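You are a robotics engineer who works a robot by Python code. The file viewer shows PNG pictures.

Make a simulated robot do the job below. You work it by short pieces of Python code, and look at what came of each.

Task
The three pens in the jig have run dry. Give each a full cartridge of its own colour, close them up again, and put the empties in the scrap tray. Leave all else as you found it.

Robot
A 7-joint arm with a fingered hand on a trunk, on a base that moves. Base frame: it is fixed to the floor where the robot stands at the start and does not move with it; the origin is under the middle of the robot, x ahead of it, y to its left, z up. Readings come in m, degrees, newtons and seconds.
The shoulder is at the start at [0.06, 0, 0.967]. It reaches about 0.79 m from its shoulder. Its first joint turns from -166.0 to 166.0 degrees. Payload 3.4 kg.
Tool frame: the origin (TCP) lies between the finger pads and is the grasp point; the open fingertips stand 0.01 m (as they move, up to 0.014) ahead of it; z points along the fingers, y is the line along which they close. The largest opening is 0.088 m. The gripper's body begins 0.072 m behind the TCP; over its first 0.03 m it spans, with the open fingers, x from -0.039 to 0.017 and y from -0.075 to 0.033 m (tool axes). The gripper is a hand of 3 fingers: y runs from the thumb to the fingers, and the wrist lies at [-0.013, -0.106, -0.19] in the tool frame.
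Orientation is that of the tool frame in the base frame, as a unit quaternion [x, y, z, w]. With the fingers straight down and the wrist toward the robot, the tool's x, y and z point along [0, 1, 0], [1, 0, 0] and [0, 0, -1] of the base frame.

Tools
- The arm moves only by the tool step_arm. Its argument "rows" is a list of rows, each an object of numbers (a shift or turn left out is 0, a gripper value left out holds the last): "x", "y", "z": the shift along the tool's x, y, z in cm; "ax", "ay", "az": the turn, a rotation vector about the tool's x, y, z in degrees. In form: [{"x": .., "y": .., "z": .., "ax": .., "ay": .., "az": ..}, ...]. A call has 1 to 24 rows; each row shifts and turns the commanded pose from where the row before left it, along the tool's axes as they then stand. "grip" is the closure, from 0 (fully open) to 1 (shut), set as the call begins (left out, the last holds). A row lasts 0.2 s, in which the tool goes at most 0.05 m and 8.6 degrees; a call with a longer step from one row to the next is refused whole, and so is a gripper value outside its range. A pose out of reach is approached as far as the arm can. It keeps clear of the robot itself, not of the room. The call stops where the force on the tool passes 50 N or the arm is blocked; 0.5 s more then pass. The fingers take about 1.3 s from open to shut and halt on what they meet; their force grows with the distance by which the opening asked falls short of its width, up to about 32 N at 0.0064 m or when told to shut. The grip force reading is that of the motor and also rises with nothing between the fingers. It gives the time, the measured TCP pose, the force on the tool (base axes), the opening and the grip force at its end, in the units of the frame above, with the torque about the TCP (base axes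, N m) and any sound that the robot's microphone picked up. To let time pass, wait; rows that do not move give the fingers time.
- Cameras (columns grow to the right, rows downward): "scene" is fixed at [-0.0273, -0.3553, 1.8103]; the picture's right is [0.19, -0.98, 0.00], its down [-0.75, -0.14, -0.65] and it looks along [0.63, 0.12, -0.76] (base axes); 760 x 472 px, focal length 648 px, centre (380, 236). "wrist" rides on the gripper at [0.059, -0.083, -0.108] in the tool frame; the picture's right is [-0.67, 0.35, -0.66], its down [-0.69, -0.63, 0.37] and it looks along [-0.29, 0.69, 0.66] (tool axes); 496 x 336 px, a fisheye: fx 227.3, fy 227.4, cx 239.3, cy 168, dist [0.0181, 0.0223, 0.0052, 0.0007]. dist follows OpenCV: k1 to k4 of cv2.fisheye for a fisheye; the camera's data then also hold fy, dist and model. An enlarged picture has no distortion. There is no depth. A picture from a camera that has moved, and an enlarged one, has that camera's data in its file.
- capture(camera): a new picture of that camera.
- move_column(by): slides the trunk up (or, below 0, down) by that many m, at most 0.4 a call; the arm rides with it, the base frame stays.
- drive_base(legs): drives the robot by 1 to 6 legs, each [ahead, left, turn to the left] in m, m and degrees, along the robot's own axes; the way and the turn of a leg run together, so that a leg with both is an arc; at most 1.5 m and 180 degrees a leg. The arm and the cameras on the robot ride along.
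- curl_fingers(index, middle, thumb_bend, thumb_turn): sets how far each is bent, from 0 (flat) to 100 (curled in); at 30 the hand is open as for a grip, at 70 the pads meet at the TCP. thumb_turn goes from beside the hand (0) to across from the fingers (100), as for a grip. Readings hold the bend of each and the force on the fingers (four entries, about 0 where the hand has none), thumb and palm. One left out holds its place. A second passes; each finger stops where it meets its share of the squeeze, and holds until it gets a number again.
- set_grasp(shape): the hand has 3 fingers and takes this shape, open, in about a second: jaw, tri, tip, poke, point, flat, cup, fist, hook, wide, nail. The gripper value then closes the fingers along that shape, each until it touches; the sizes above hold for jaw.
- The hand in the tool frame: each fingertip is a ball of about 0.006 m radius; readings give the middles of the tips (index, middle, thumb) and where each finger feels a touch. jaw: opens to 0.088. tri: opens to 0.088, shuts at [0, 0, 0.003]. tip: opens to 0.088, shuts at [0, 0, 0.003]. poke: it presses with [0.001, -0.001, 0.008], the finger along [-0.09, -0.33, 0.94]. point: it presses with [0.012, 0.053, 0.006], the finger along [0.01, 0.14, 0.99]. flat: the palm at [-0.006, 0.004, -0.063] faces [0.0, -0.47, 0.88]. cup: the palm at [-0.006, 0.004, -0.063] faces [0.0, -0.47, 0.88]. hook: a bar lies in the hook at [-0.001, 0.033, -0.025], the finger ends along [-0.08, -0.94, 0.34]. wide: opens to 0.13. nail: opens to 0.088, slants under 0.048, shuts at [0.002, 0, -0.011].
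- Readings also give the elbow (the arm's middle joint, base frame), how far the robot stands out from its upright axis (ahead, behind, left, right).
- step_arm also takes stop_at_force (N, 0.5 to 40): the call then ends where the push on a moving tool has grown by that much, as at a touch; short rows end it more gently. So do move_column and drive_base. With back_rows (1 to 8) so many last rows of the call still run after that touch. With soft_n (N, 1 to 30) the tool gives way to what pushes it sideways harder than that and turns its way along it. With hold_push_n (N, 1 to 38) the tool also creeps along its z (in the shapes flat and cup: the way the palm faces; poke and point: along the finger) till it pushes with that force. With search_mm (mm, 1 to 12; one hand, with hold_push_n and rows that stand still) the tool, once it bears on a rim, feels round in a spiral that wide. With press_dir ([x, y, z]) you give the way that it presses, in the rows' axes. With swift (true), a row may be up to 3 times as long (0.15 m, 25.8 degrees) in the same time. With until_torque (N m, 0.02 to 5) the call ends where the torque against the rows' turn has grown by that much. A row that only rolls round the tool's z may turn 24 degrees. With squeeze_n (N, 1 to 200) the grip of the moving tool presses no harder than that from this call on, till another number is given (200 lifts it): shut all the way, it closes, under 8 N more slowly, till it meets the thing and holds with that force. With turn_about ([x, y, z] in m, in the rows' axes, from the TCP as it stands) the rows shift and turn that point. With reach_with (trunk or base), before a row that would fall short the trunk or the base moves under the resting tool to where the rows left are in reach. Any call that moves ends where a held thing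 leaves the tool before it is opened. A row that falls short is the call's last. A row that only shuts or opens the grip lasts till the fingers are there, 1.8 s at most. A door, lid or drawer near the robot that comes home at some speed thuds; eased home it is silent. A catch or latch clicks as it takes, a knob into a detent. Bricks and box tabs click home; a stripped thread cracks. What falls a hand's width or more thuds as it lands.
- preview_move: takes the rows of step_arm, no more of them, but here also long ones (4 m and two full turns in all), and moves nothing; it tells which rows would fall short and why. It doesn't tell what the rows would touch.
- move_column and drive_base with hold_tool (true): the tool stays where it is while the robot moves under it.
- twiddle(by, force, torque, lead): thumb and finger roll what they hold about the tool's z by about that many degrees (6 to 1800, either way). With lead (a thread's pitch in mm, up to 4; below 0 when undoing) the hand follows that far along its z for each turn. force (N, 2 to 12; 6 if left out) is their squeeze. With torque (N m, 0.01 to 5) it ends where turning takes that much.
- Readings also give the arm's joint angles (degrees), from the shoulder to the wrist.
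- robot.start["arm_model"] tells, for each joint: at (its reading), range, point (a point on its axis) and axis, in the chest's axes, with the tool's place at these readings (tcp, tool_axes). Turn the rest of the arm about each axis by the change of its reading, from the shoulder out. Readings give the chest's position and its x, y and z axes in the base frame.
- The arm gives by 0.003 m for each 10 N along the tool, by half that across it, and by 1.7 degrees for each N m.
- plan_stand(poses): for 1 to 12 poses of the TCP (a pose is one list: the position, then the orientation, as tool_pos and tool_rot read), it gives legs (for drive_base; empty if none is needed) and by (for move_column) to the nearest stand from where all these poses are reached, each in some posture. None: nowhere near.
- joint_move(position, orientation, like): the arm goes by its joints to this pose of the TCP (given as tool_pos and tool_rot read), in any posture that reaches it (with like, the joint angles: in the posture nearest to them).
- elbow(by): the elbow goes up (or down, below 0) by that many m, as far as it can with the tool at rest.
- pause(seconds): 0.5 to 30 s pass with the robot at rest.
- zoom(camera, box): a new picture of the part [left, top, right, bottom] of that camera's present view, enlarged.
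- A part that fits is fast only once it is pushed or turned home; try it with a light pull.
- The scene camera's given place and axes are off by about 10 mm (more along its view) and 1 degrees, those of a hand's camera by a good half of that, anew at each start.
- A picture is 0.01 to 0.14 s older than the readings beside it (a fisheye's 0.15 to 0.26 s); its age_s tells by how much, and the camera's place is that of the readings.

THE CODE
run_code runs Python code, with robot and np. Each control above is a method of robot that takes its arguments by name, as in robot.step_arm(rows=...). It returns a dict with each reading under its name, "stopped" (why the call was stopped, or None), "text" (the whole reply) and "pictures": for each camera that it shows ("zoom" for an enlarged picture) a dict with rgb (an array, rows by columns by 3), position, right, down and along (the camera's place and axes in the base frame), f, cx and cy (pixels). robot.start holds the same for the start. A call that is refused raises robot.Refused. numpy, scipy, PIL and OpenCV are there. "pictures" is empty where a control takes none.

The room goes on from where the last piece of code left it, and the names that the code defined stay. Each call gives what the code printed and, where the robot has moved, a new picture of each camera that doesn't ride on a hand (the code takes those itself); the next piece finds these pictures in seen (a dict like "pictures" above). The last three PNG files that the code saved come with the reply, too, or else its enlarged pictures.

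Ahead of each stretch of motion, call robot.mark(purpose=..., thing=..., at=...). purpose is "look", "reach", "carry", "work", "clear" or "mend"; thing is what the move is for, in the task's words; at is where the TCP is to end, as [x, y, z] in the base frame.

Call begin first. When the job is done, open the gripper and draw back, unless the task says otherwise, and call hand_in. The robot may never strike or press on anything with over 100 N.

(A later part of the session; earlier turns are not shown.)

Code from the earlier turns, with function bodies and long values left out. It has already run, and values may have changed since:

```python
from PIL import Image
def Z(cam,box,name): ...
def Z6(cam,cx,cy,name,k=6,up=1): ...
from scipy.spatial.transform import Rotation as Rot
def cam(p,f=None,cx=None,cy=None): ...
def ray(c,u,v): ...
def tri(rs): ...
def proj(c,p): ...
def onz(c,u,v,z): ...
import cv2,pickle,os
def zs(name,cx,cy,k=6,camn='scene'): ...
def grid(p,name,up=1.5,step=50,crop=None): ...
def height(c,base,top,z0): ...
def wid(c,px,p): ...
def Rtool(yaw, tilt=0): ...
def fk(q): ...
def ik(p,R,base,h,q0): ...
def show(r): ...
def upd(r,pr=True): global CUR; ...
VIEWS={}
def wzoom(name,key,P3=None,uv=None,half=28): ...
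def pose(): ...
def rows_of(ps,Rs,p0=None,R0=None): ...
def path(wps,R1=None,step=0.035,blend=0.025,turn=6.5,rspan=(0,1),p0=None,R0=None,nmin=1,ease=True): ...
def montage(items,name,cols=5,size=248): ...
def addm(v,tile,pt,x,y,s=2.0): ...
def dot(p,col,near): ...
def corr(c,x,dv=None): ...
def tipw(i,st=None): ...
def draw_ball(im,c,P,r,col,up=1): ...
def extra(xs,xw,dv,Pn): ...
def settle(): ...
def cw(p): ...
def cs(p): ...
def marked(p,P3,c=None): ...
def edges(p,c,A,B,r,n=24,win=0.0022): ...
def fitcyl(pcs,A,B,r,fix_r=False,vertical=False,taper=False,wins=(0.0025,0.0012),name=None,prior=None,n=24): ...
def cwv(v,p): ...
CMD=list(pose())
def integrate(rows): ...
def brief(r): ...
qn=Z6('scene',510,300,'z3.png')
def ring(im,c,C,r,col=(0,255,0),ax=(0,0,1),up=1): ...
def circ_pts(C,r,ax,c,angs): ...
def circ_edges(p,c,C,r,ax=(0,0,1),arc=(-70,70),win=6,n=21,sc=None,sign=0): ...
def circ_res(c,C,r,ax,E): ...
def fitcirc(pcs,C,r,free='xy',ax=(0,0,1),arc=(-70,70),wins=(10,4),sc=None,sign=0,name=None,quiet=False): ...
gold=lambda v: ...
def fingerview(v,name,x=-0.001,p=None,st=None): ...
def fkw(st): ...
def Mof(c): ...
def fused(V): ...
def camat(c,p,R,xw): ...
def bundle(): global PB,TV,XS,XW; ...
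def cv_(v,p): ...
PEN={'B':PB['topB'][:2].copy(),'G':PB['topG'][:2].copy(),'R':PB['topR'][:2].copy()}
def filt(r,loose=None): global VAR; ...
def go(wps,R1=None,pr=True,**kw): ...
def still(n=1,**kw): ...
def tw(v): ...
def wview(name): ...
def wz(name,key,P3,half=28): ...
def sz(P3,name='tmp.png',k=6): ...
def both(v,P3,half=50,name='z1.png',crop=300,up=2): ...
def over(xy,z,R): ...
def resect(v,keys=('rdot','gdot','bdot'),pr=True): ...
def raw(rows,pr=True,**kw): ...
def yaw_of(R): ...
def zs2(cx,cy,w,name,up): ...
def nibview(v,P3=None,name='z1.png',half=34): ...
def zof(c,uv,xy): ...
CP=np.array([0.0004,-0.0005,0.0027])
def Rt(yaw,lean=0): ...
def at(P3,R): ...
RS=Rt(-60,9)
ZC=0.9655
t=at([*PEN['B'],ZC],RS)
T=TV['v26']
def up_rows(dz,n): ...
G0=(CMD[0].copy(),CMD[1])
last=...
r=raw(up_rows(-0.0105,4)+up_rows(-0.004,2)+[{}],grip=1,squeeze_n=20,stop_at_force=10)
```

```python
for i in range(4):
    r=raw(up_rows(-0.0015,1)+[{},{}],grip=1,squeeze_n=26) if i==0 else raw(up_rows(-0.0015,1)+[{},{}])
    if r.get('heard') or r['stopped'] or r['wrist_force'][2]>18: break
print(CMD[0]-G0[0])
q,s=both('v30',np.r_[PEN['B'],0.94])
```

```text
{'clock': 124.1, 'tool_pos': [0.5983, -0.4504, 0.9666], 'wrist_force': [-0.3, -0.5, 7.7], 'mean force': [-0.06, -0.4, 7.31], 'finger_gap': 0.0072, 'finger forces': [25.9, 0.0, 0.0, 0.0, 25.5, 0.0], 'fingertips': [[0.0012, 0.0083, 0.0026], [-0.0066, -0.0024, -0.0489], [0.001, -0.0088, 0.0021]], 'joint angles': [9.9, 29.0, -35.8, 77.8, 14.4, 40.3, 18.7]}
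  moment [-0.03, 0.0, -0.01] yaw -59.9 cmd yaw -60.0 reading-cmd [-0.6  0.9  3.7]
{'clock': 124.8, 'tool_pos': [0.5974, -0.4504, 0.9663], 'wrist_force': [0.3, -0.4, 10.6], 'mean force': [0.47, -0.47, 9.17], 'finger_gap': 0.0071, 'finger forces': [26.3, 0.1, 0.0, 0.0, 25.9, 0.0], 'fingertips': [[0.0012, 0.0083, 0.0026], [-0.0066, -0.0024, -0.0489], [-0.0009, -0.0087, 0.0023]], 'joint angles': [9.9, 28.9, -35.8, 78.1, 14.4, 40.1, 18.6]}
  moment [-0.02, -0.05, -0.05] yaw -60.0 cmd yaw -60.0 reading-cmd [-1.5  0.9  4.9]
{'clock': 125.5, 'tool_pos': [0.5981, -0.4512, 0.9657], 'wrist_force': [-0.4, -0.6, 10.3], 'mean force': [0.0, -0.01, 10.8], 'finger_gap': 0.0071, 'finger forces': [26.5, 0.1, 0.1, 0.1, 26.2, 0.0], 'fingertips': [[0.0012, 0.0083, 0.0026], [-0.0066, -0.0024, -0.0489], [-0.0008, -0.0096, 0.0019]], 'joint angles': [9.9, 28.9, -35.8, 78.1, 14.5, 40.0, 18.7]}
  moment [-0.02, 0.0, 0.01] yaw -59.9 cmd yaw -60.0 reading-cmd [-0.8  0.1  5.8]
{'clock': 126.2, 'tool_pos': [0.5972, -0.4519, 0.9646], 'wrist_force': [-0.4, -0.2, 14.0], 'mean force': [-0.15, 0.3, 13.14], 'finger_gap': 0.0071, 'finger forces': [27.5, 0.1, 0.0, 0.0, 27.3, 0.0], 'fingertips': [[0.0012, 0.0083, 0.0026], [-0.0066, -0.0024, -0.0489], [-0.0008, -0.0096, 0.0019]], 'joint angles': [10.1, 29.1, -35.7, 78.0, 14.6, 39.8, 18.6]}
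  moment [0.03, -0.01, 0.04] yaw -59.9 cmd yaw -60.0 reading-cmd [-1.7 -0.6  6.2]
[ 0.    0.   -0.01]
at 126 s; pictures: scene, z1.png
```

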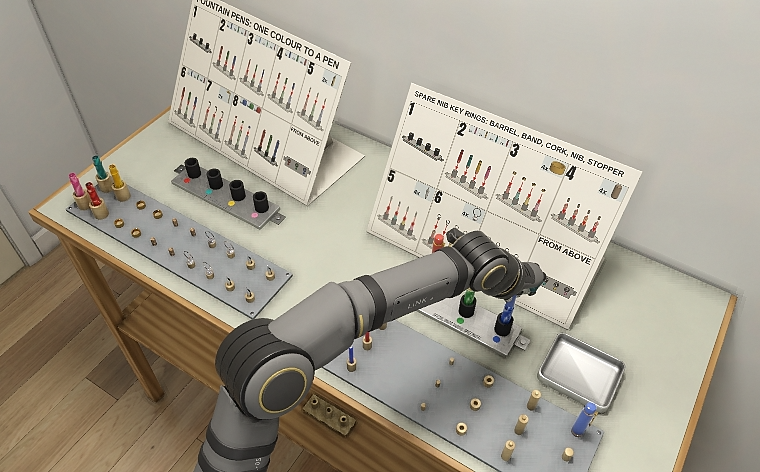

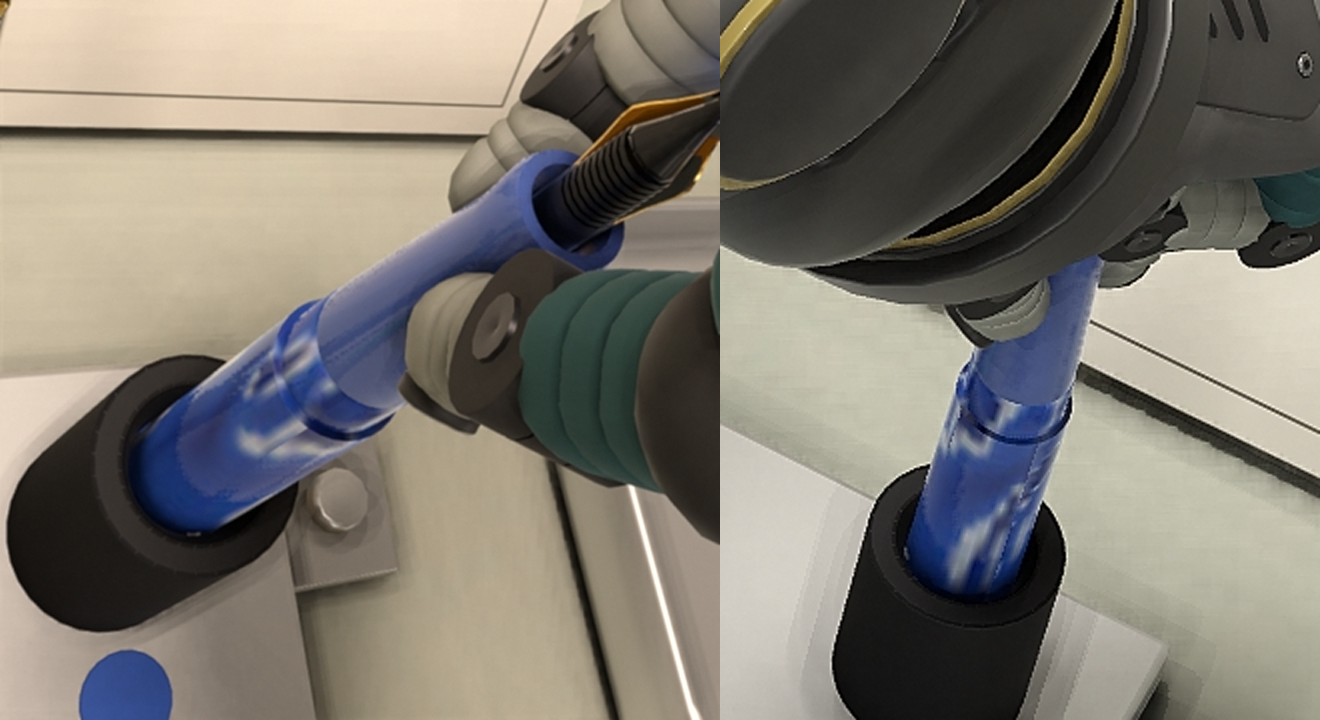

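```python
s30=s
r=raw(up_rows(0.007,2)+[{},{}],grip=1,squeeze_n=14)
q,s=both('v31',np.r_[PEN['B'],0.93]); TV['v31']=fused(VIEWS['v31']); resect('v31')
def rewarp(p,ref):
    k=ref['f']/p['f']; M=np.array([[k,0,ref['cx']-k*p['cx']],[0,k,ref['cy']-k*p['cy']]]); return cv2.warpAffine(p['rgb'],M,(760,472),flags=cv2.INTER_CUBIC)
ims=[rewarp(p,qn)[230:460,275:435] for p in [qn,VIEWS['v29']['scene'],s30,s]]
im=cv2.resize(np.hstack(ims),None,fx=2.5,fy=2.5,interpolation=cv2.INTER_CUBIC)
for y in (163,): cv2.line(im,(0,y),(im.shape[1],y),(255,255,0),1)
Image.fromarray(im).save('z2.png')
A,B,rr=fitcyl([(q,cv_('v31',q)),(s,cs(s))],np.r_[PEN['B'],0.903],np.r_[PEN['B'],0.924],0.0076,name='z3.png',wins=(0.003,0.0012))
```

```text
{'clock': 127.2, 'tool_pos': [0.598, -0.4518, 0.9666], 'wrist_force': [0.4, -0.3, 3.8], 'mean force': [-0.1, -0.15, 4.33], 'finger_gap': 0.0083, 'finger forces': [13.6, 0.0, 0.0, 0.0, 13.6, 0.0], 'fingertips': [[0.0061, 0.0092, 0.0027], [-0.0066, -0.0024, -0.0489], [0.0017, -0.0093, 0.0015]], 'joint angles': [10.1, 29.0, -35.7, 77.6, 14.4, 40.6, 18.6]}
  moment [-0.02, 0.0, -0.02] yaw -60.0 cmd yaw -60.0 reading-cmd [-0.9 -0.5  1.2]
resect ['rdot', 'gdot', 'bdot'] [ 0.5985 -0.4511  0.9659] [ 0.2  0.6 -0.4] [ 0.01 -0.   -0.  ] res [ 0.4 -0.  -0.4  0.2 -0.3 -0. ]
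fit [ 0.5995 -0.4501  0.903 ] [ 0.5999 -0.4499  0.924 ] dia mm [15.7679 15.7679] n 92 inl 75 tilt [1.106  0.5366]
at 128 s; pictures: scene, z1.png, z2.png, z3.png
```

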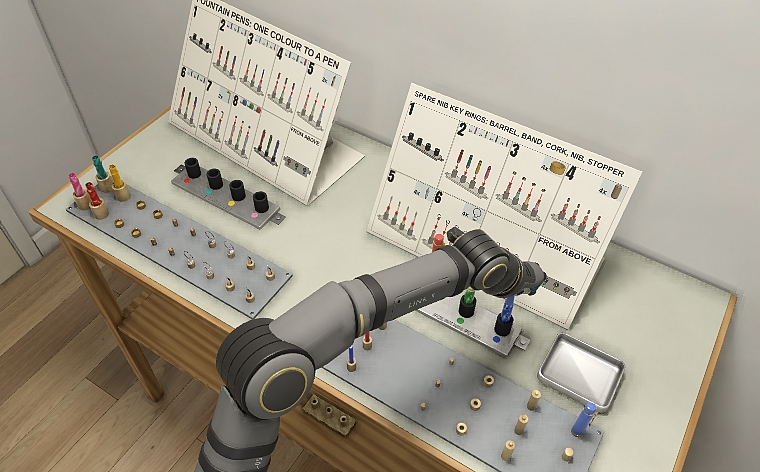

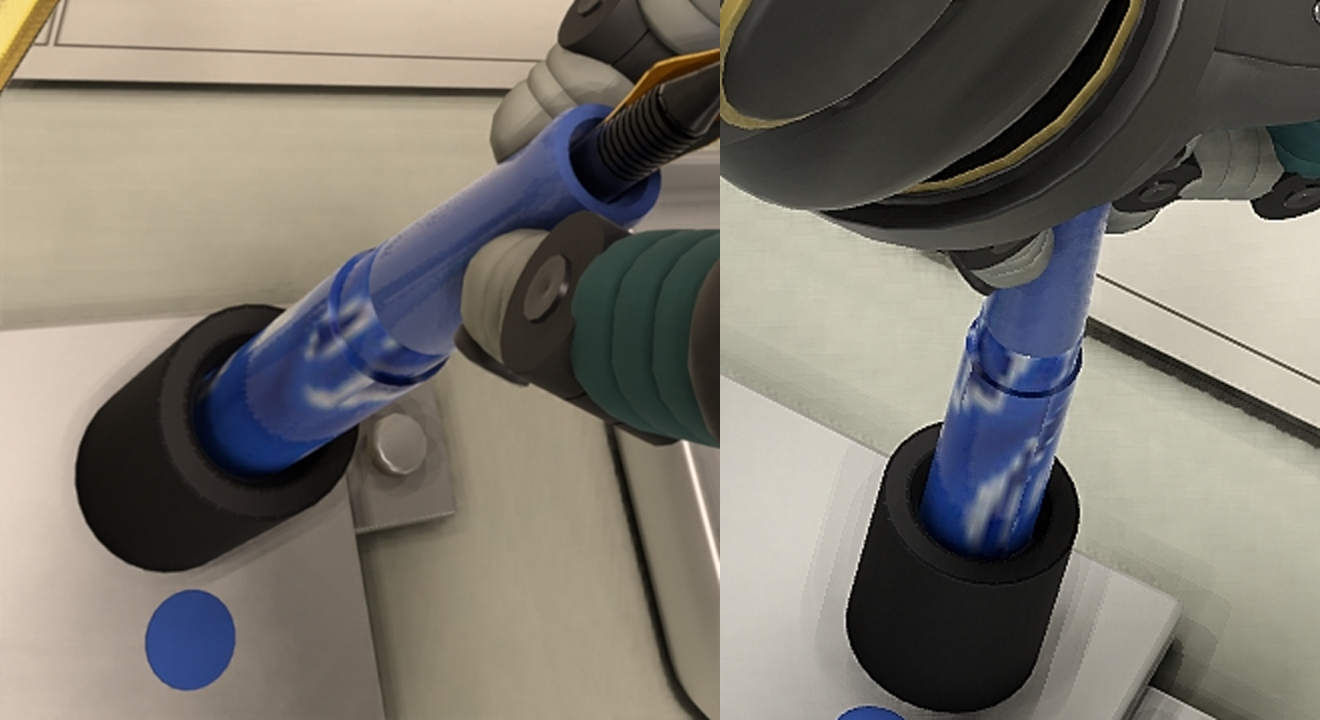

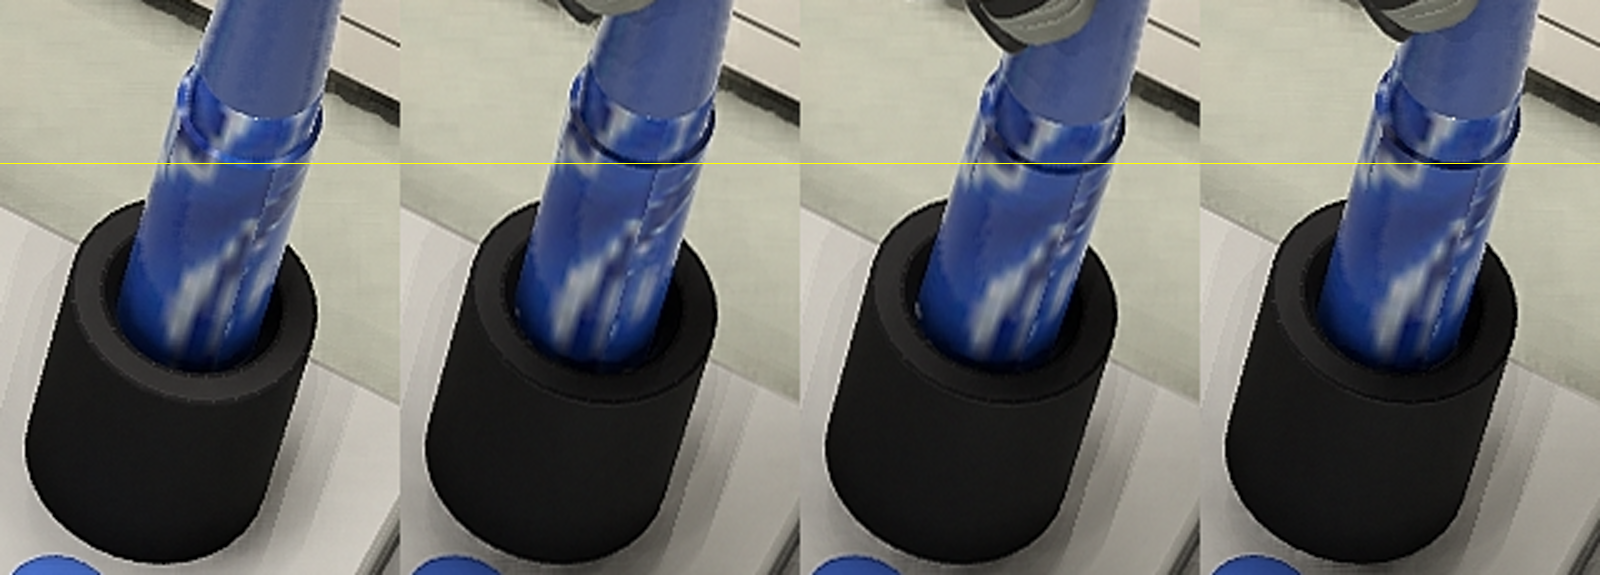

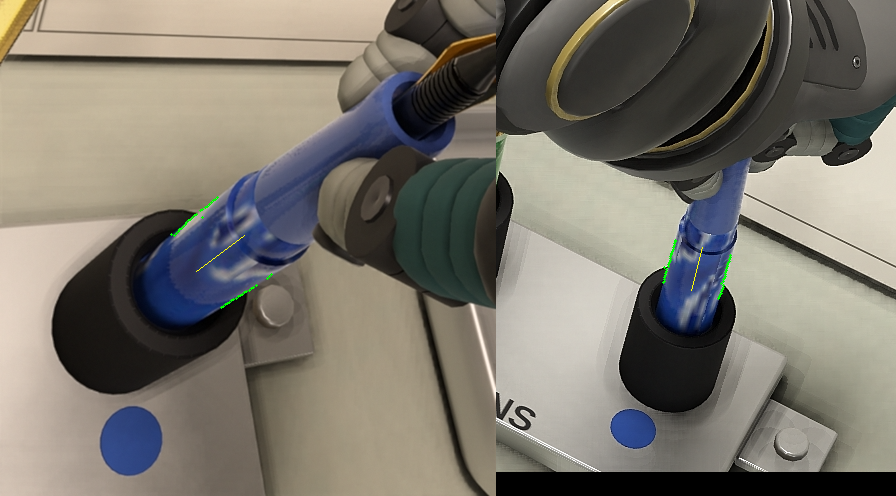

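```python
robot.mark(purpose='mend',thing="the blue pen",at=list(CMD[0]+[0,0,0.005]))
r=raw(up_rows(0.005,2)+[{},{},{}]); print(CMD[0]-G0[0])
q,s=both('v32',np.r_[PEN['B'],0.93])
ims=[rewarp(p,qn)[230:460,275:435] for p in [qn,VIEWS['v31']['scene'],s]]
im=cv2.resize(np.hstack(ims),None,fx=2.5,fy=2.5,interpolation=cv2.INTER_CUBIC); cv2.line(im,(0,163),(im.shape[1],163),(255,255,0),1)
Image.fromarray(im).save('z2.png')
```

```text
{'clock': 129.3, 'tool_pos': [0.5989, -0.4521, 0.9695], 'wrist_force': [-0.8, -0.5, -0.7], 'mean force': [0.09, -0.12, -0.37], 'finger_gap': 0.0074, 'finger forces': [13.0, 0.0, 0.0, 0.0, 12.7, 0.0], 'fingertips': [[0.0049, 0.0082, 0.0031], [-0.0075, -0.0019, -0.0501], [0.0044, -0.0091, 0.0016]], 'joint angles': [10.1, 29.0, -35.8, 77.1, 14.3, 41.2, 18.7]}
  moment [-0.02, 0.01, 0.0] yaw -60.0 cmd yaw -60.0 reading-cmd [ 0.  -0.8 -0.9]
[0.    0.    0.002]
at 129 s; pictures: scene, z1.png, z2.png
```

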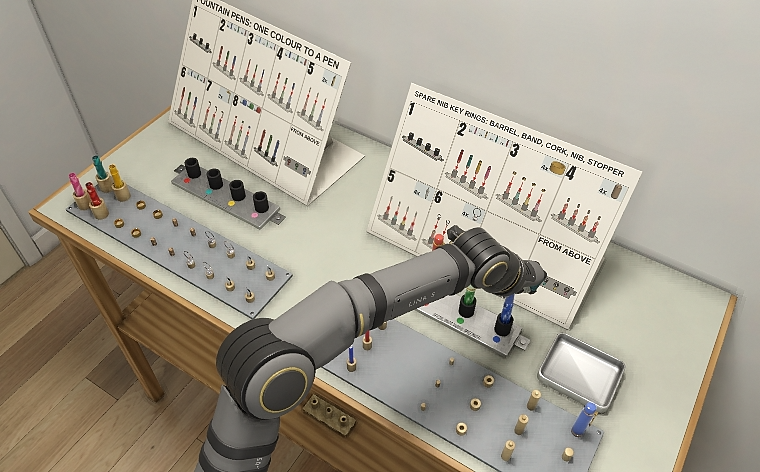

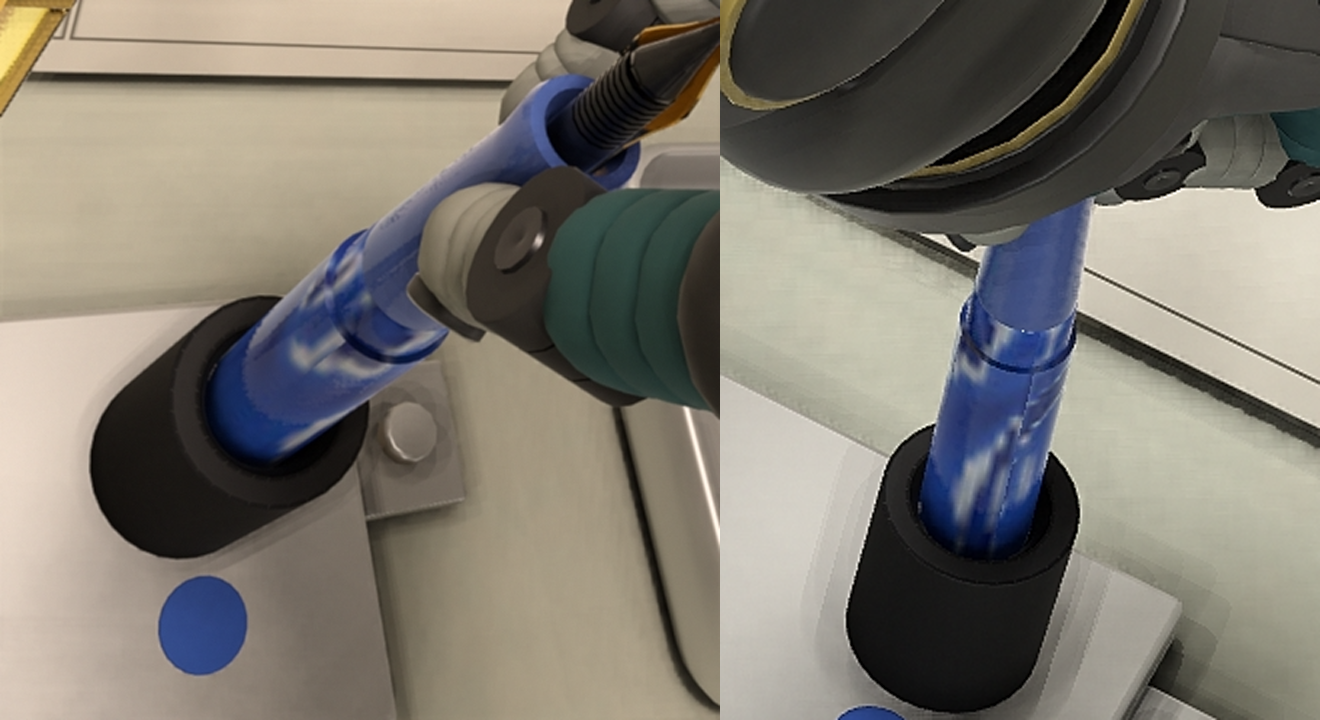

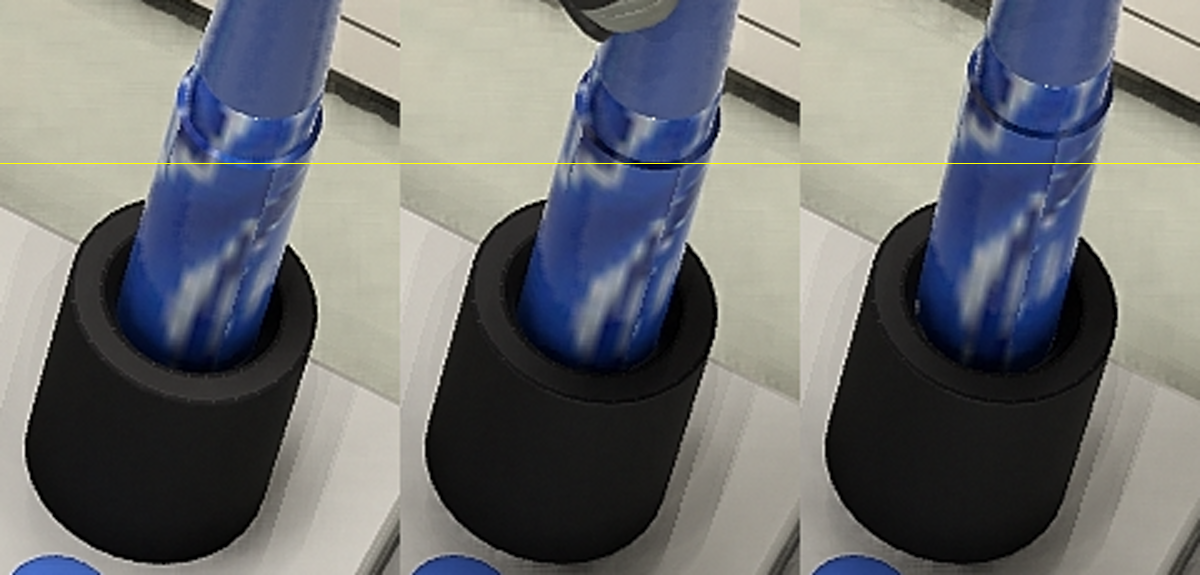

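```python
robot.mark(purpose='mend',thing="the blue pen",at=list(CMD[0]+[0,0,-0.005]))
r=raw(up_rows(-0.005,2))
r=still(3,grip=0.75)
q,s=both('v33',np.r_[PEN['B'],0.945],half=56); TV['v33']=fused(VIEWS['v33']); resect('v33')
ims=[rewarp(p,qn)[200:460,275:435] for p in [qn,s]]
im=cv2.resize(np.hstack(ims),None,fx=3.5,fy=3.5,interpolation=cv2.INTER_CUBIC); cv2.line(im,(0,333),(im.shape[1],333),(255,255,0),1)
Image.fromarray(im).save('z2.png')
A,B,rr=fitcyl([(q,cv_('v33',q)),(s,cs(s))],np.r_[PEN['B'],0.903],np.r_[PEN['B'],0.924],0.0078,wins=(0.003,0.0012))
A,B,rr=fitcyl([(q,cv_('v33',q)),(s,cs(s))],np.r_[PEN['B'],0.942],np.r_[PEN['B'],0.964],(0.0068,0.0057),taper=True,wins=(0.003,0.0012),name='z3.png')
```

```text
{'clock': 130.0, 'tool_pos': [0.5981, -0.4514, 0.9668], 'wrist_force': [0.0, -0.1, 2.7], 'finger_gap': 0.0077, 'finger forces': [13.7, 0.1, 0.0, 0.0, 13.5, 0.1], 'fingertips': [[0.0043, 0.0082, 0.0025], [-0.0075, -0.0019, -0.0501], [0.0044, -0.0091, 0.0016]], 'joint angles': [10.1, 29.0, -35.7, 77.6, 14.4, 40.7, 18.7]}
  moment [0.01, -0.02, 0.01] yaw -60.0 cmd yaw -60.0 reading-cmd [-0.8 -0.1  1.4]
{'clock': 131.6, 'tool_pos': [0.5965, -0.452, 0.9641], 'wrist_force': [0.1, 0.7, 0.1], 'mean force': [-0.07, -0.08, 1.41], 'finger_gap': 0.02, 'finger forces': [0.0, 0.1, 0.1, 0.1, 0.0, 0.1], 'fingertips': [[-0.0002, 0.0169, 0.0043], [-0.0076, -0.0029, -0.0403], [0.0005, -0.0174, 0.0038]], 'joint angles': [10.0, 29.0, -35.7, 78.0, 14.4, 40.4, 18.7]}
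resect ['rdot', 'gdot', 'bdot'] [ 0.5981 -0.4507  0.964 ] [ 0.9  1.6 -0.3] [ 0.04 -0.02 -0.03] res [ 0.1 -0.3 -0.9 -0.1 -0.2  0.2]
fit [ 0.5996 -0.4502  0.903 ] [ 0.5993 -0.4505  0.924 ] dia mm [15.5376 15.5376] n 94 inl 55 tilt [-0.7439 -0.8332]
fit [ 0.5999 -0.4506  0.942 ] [ 0.5994 -0.4502  0.964 ] dia mm [13.286  11.6082] n 77 inl 51 tilt [-1.1886  1.0736]
at 132 s; pictures: scene, z1.png, z2.png, z3.png
```

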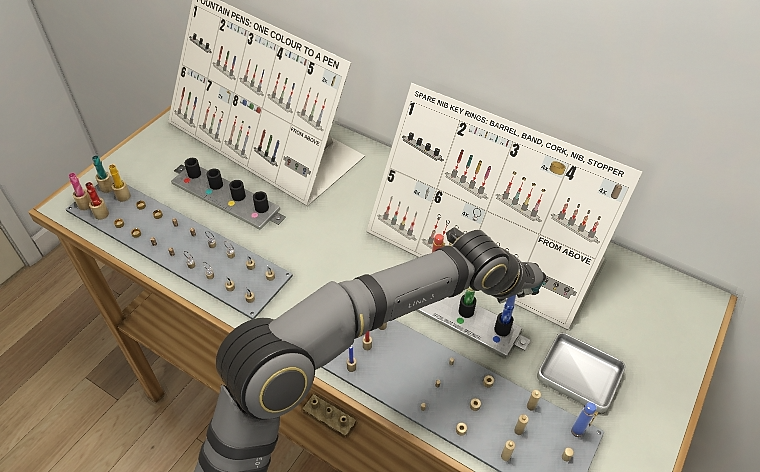

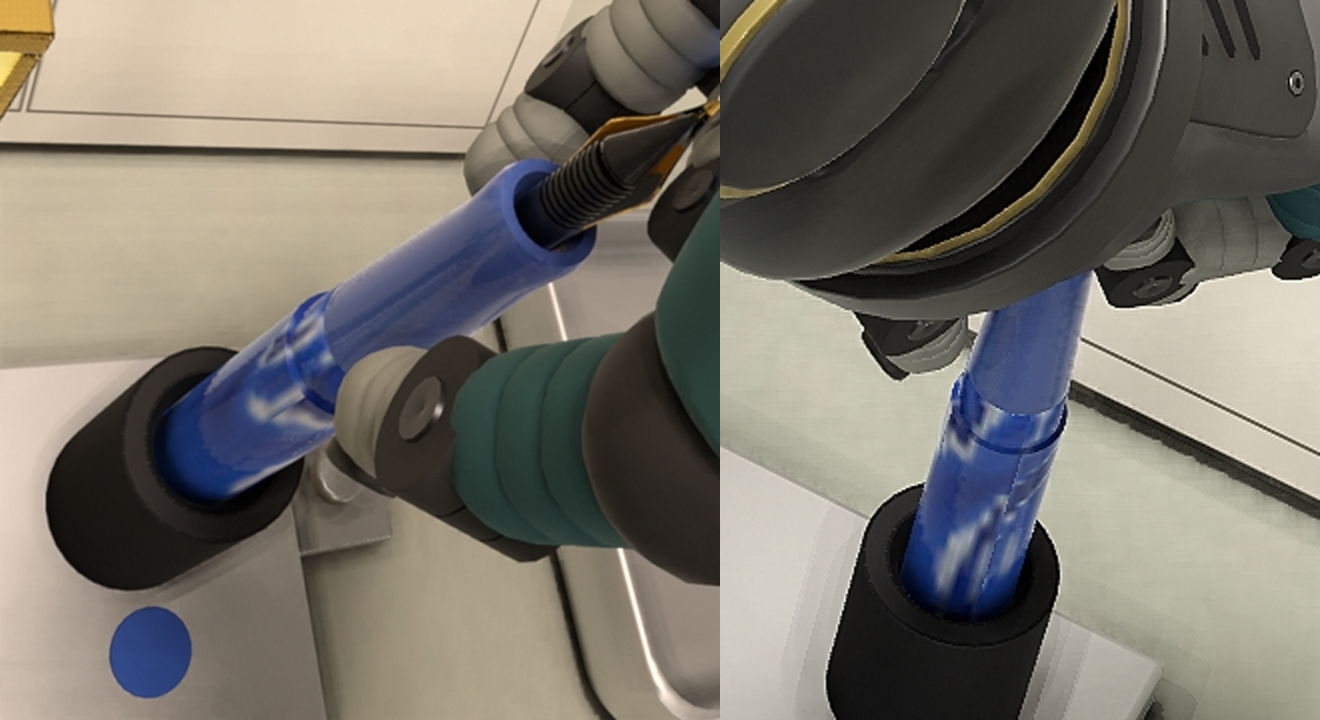

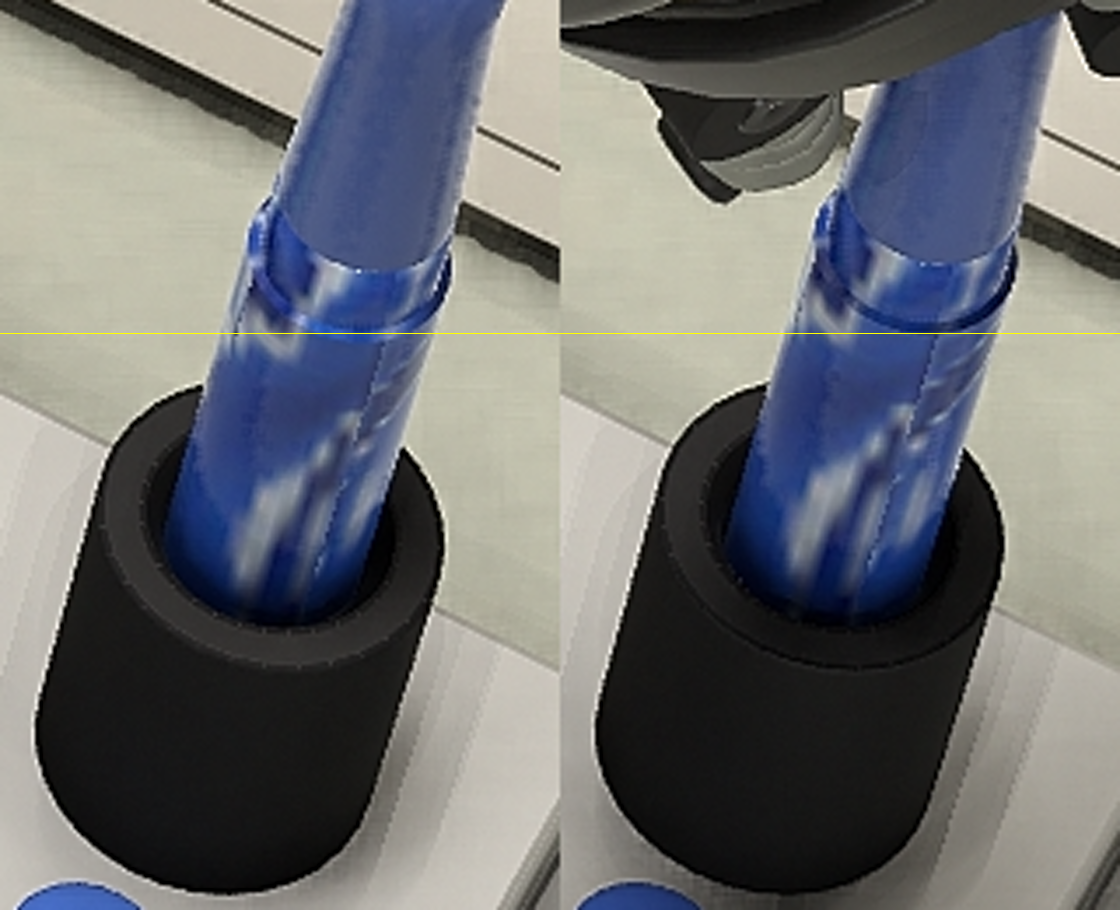

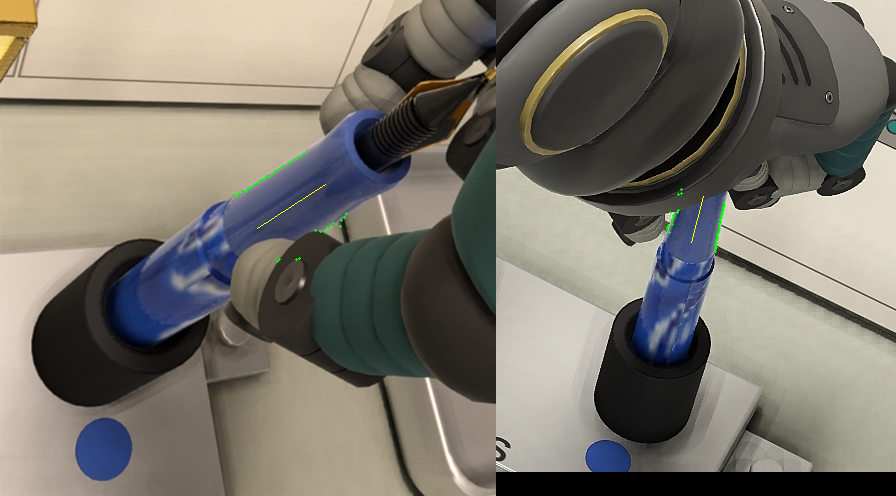

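```python
CMD[0]=np.r_[(CMD[0][:2]+TV['v33'][0][:2])/2,TV['v33'][0][2]]; VAR=np.full(3,0.4**2)
R1=Rt(-60,0); t=at([*PEN['B'],0.984],R1)
robot.mark(purpose='mend',thing="the blue pen",at=list(t+[0,0,-0.003]))
r=go([t],R1,step=0.008,turn=5,rspan=(0.45,1))
r=still(1,grip=1,squeeze_n=6); G0=(CMD[0].copy(),CMD[1])
if np.linalg.norm(r['wrist_force'][:2])<3 and min(r['finger forces'][0],r['finger forces'][4])>3:
    r=raw(up_rows(-0.010,5)+[{}],stop_at_force=22)
    for i in range(5):
        if r.get('heard') or r['stopped'] or r['wrist_force'][2]>22: break
        r=raw(up_rows(-0.0025,1)+[{},{}])
print(CMD[0]-G0[0])
q,s=both('v34',np.r_[PEN['B'],0.955],half=56)
ims=[rewarp(p,qn)[130:460,275:475] for p in [qn,s]]
im=cv2.resize(np.hstack(ims),None,fx=3,fy=3,interpolation=cv2.INTER_CUBIC); cv2.line(im,(0,495),(im.shape[1],495),(255,255,0),1)
Image.fromarray(im).save('z2.png')
```

```text
{'clock': 133.1, 'tool_pos': [0.5991, -0.4494, 0.9879], 'wrist_force': [0.0, 0.1, 0.1], 'finger_gap': 0.02, 'finger forces': [0.0, 0.1, 0.1, 0.0, 0.0, 0.0], 'fingertips': [[-0.0002, 0.0169, 0.0043], [-0.0076, -0.0029, -0.0403], [0.0005, -0.0174, 0.0038]], 'joint angles': [6.8, 32.8, -39.4, 68.5, 7.2, 50.1, 22.1]}
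  rows 5 est [ 0.5993 -0.4504  0.9871] reading-cmd [-0.3  1.4  1.2] [-0.19 -0.17  0.02]
{'clock': 134.8, 'tool_pos': [0.599, -0.4496, 0.9875], 'wrist_force': [-1.2, -0.6, 0.0], 'mean force': [-0.12, 0.1, -0.12], 'finger_gap': 0.0001, 'finger forces': [5.4, 0.1, 0.1, 0.0, 5.6, 0.0], 'fingertips': [[0.0015, 0.0045, 0.0048], [-0.008, -0.003, -0.0454], [-0.0008, -0.0093, 0.0033]], 'joint angles': [6.8, 32.9, -39.4, 68.4, 7.2, 50.1, 22.1]}
{'clock': 136.3, 'tool_pos': [0.5995, -0.451, 0.9829], 'wrist_force': [0.0, -0.6, 9.8], 'finger_gap': 0.0001, 'finger forces': [11.4, 0.0, 0.0, 0.0, 9.1, 0.0], 'fingertips': [[0.0024, 0.0043, 0.0042], [-0.0084, -0.0029, -0.0477], [-0.0004, -0.0089, 0.0039]], 'joint angles': [6.6, 32.9, -39.4, 69.5, 7.1, 48.9, 22.3]}
  moment [-0.02, 0.01, -0.02] yaw -60.1 cmd yaw -60.0 reading-cmd [ 0.2 -0.6  5.8]
{'clock': 137.0, 'tool_pos': [0.5991, -0.4508, 0.9825], 'wrist_force': [0.5, -0.3, 14.8], 'mean force': [0.71, -0.18, 15.36], 'finger_gap': 0.0001, 'finger forces': [13.8, 0.0, 0.0, 0.0, 10.1, 0.0], 'fingertips': [[0.0024, 0.0043, 0.0042], [-0.0081, -0.0022, -0.0489], [-0.0004, -0.0089, 0.0039]], 'joint angles': [6.5, 32.7, -39.4, 70.0, 7.1, 48.4, 22.3]}
  moment [-0.01, -0.01, 0.04] yaw -60.0 cmd yaw -60.0 reading-cmd [-0.2 -0.4  7.9]
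{'clock': 137.7, 'tool_pos': [0.5994, -0.4504, 0.9827], 'wrist_force': [0.6, 0.3, 18.4], 'mean force': [0.53, -0.34, 18.18], 'finger_gap': 0.0001, 'finger forces': [16.1, 0.0, 0.1, 0.0, 11.9, 0.0], 'fingertips': [[0.0024, 0.0043, 0.0042], [-0.0081, -0.0022, -0.0489], [-0.0004, -0.0089, 0.0039]], 'joint angles': [6.4, 32.7, -39.4, 70.1, 7.0, 48.2, 22.4]}
  moment [-0.02, -0.06, 0.01] yaw -60.0 cmd yaw -60.0 reading-cmd [ 0.1  0.  10.6]
{'clock': 138.4, 'tool_pos': [0.5982, -0.4512, 0.9827], 'wrist_force': [1.4, -1.5, 23.5], 'mean force': [1.16, -0.28, 22.53], 'finger_gap': 0.0001, 'finger forces': [18.8, 0.1, 0.0, 0.0, 14.1, 0.1], 'fingertips': [[0.0008, 0.0037, 0.0039], [-0.0081, -0.0022, -0.0489], [-0.0015, -0.0096, 0.0034]], 'joint angles': [6.5, 32.7, -39.4, 70.2, 7.1, 47.9, 22.3]}
  moment [0.05, -0.04, 0.02] yaw -60.0 cmd yaw -60.0 reading-cmd [-1.1 -0.8 13.1]
[ 0.      0.     -0.0175]
at 138 s; pictures: scene, z1.png, z2.png
```

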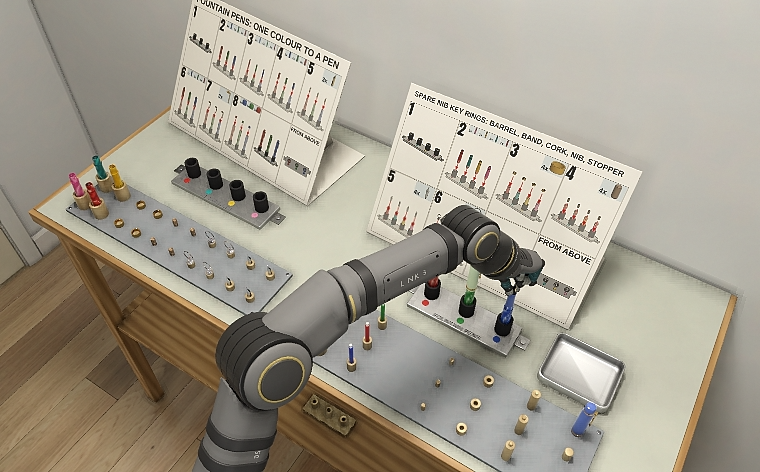

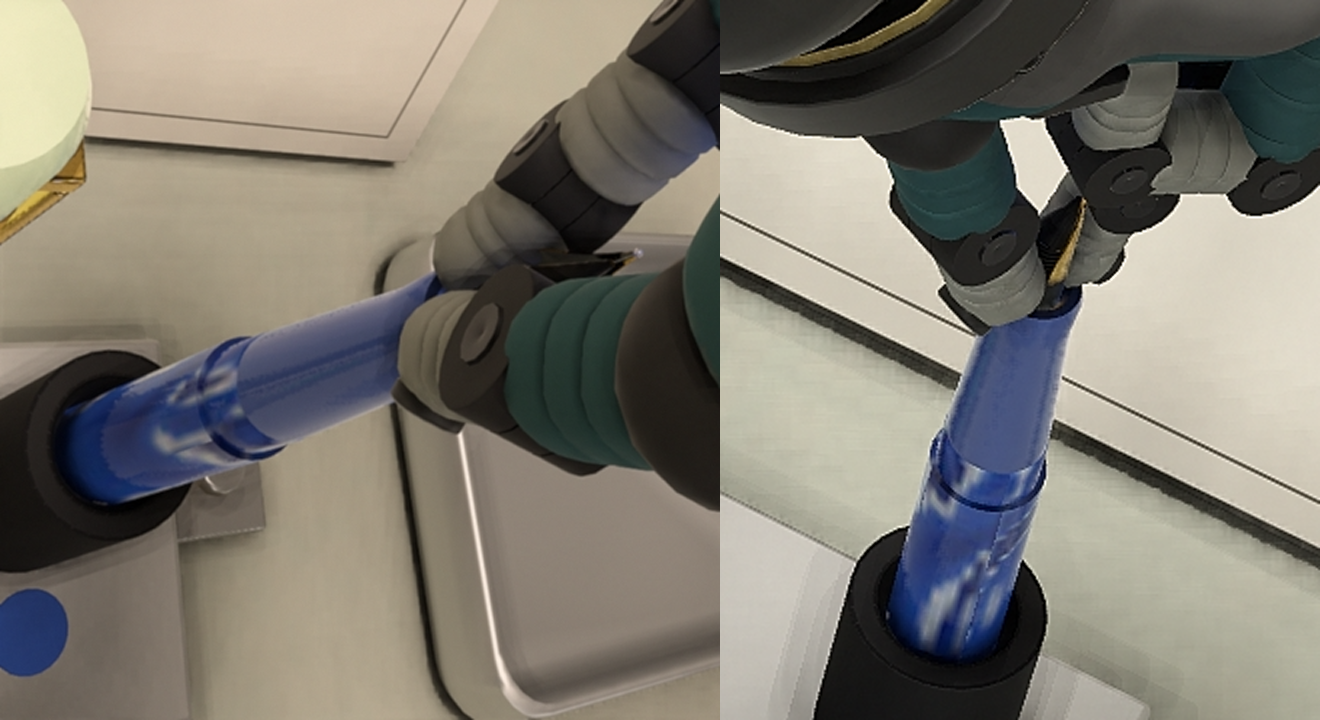

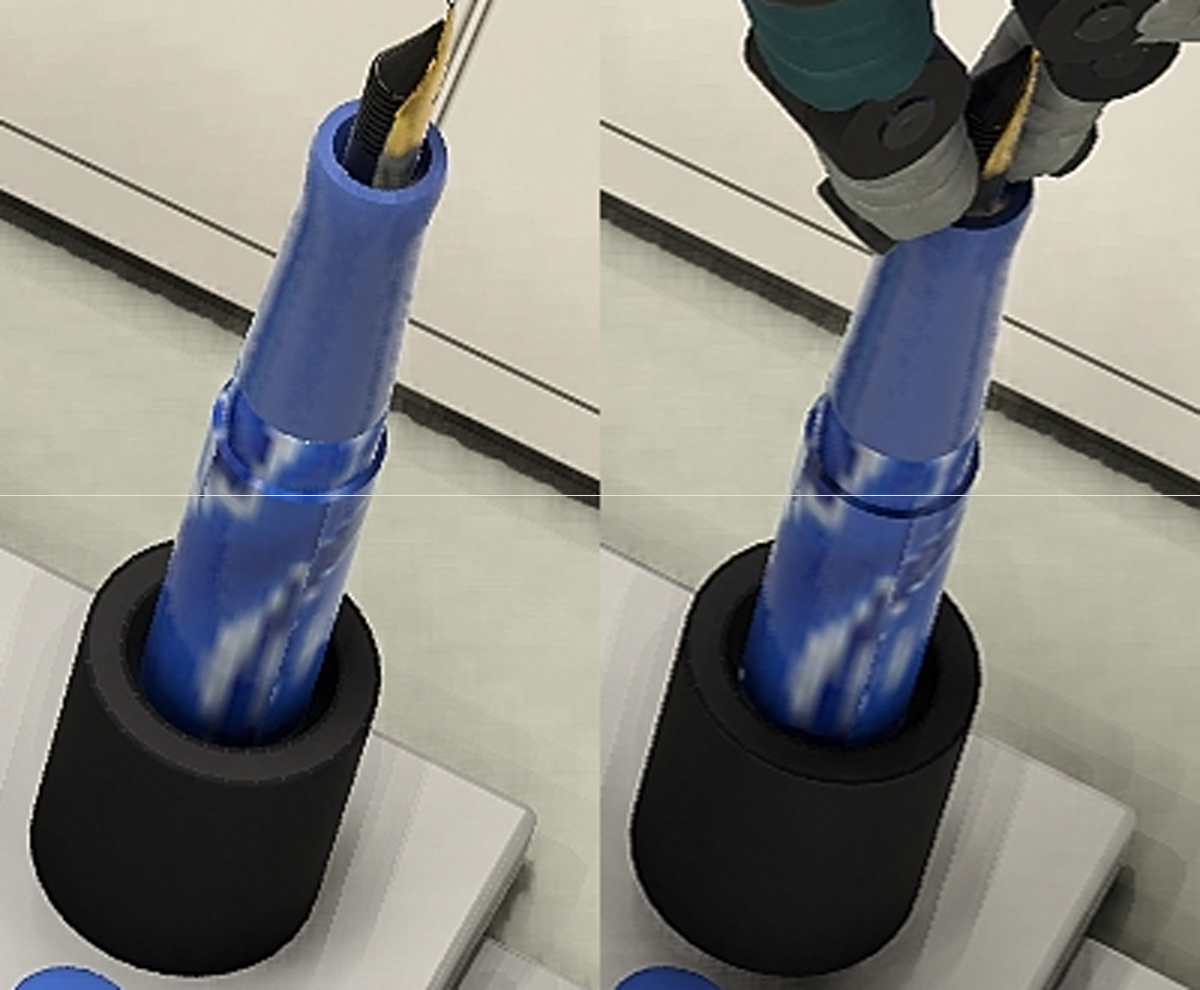

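```python
robot.mark(purpose='mend',thing="the blue pen",at=list(G0[0]+[0,0,-0.003]))
r=raw(up_rows(0.0135,3))
r=still(3,grip=0.75)
q,s=both('v35',np.r_[PEN['B'],0.955],half=56); TV['v35']=fused(VIEWS['v35']); resect('v35')
ims=[rewarp(p,qn)[130:460,275:475] for p in [qn,s]]
im=cv2.resize(np.hstack(ims),None,fx=3,fy=3,interpolation=cv2.INTER_CUBIC); cv2.line(im,(0,495),(im.shape[1],495),(255,255,0),1)
Image.fromarray(im).save('z2.png')
```

```text
{'clock': 139.3, 'tool_pos': [0.5981, -0.4514, 0.9833], 'wrist_force': [1.3, 0.6, 3.4], 'finger_gap': 0.0001, 'finger forces': [9.1, 0.1, 0.1, 0.0, 8.2, 0.1], 'fingertips': [[0.0008, 0.0037, 0.0039], [-0.0081, -0.0022, -0.0489], [-0.0015, -0.0096, 0.0034]], 'joint angles': [6.8, 32.8, -39.3, 69.2, 7.1, 49.4, 22.2]}
  moment [-0.01, 0.03, -0.01] yaw -60.1 cmd yaw -60.0 reading-cmd [-1.2 -1.   0.2]
{'clock': 141.3, 'tool_pos': [0.5983, -0.4513, 0.9835], 'wrist_force': [0.4, 0.4, -0.1], 'mean force': [0.34, 0.03, 1.41], 'finger_gap': 0.0231, 'finger forces': [0.0, 0.0, 0.2, 0.0, 0.0, 0.0], 'fingertips': [[0.0006, 0.0176, 0.0044], [-0.0075, -0.0028, -0.0397], [-0.0005, -0.0182, 0.0025]], 'joint angles': [6.7, 32.7, -39.3, 69.4, 7.0, 49.3, 22.2]}
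resect ['rdot', 'gdot', 'bdot'] [ 0.5987 -0.4506  0.9832] [-0.1  0.4 -0.4] [ 0.  0. -0.] res [ 0.4  0.  -0.5  0.1 -0.1  0.1]
at 141 s; pictures: scene, z1.png, z2.png
```

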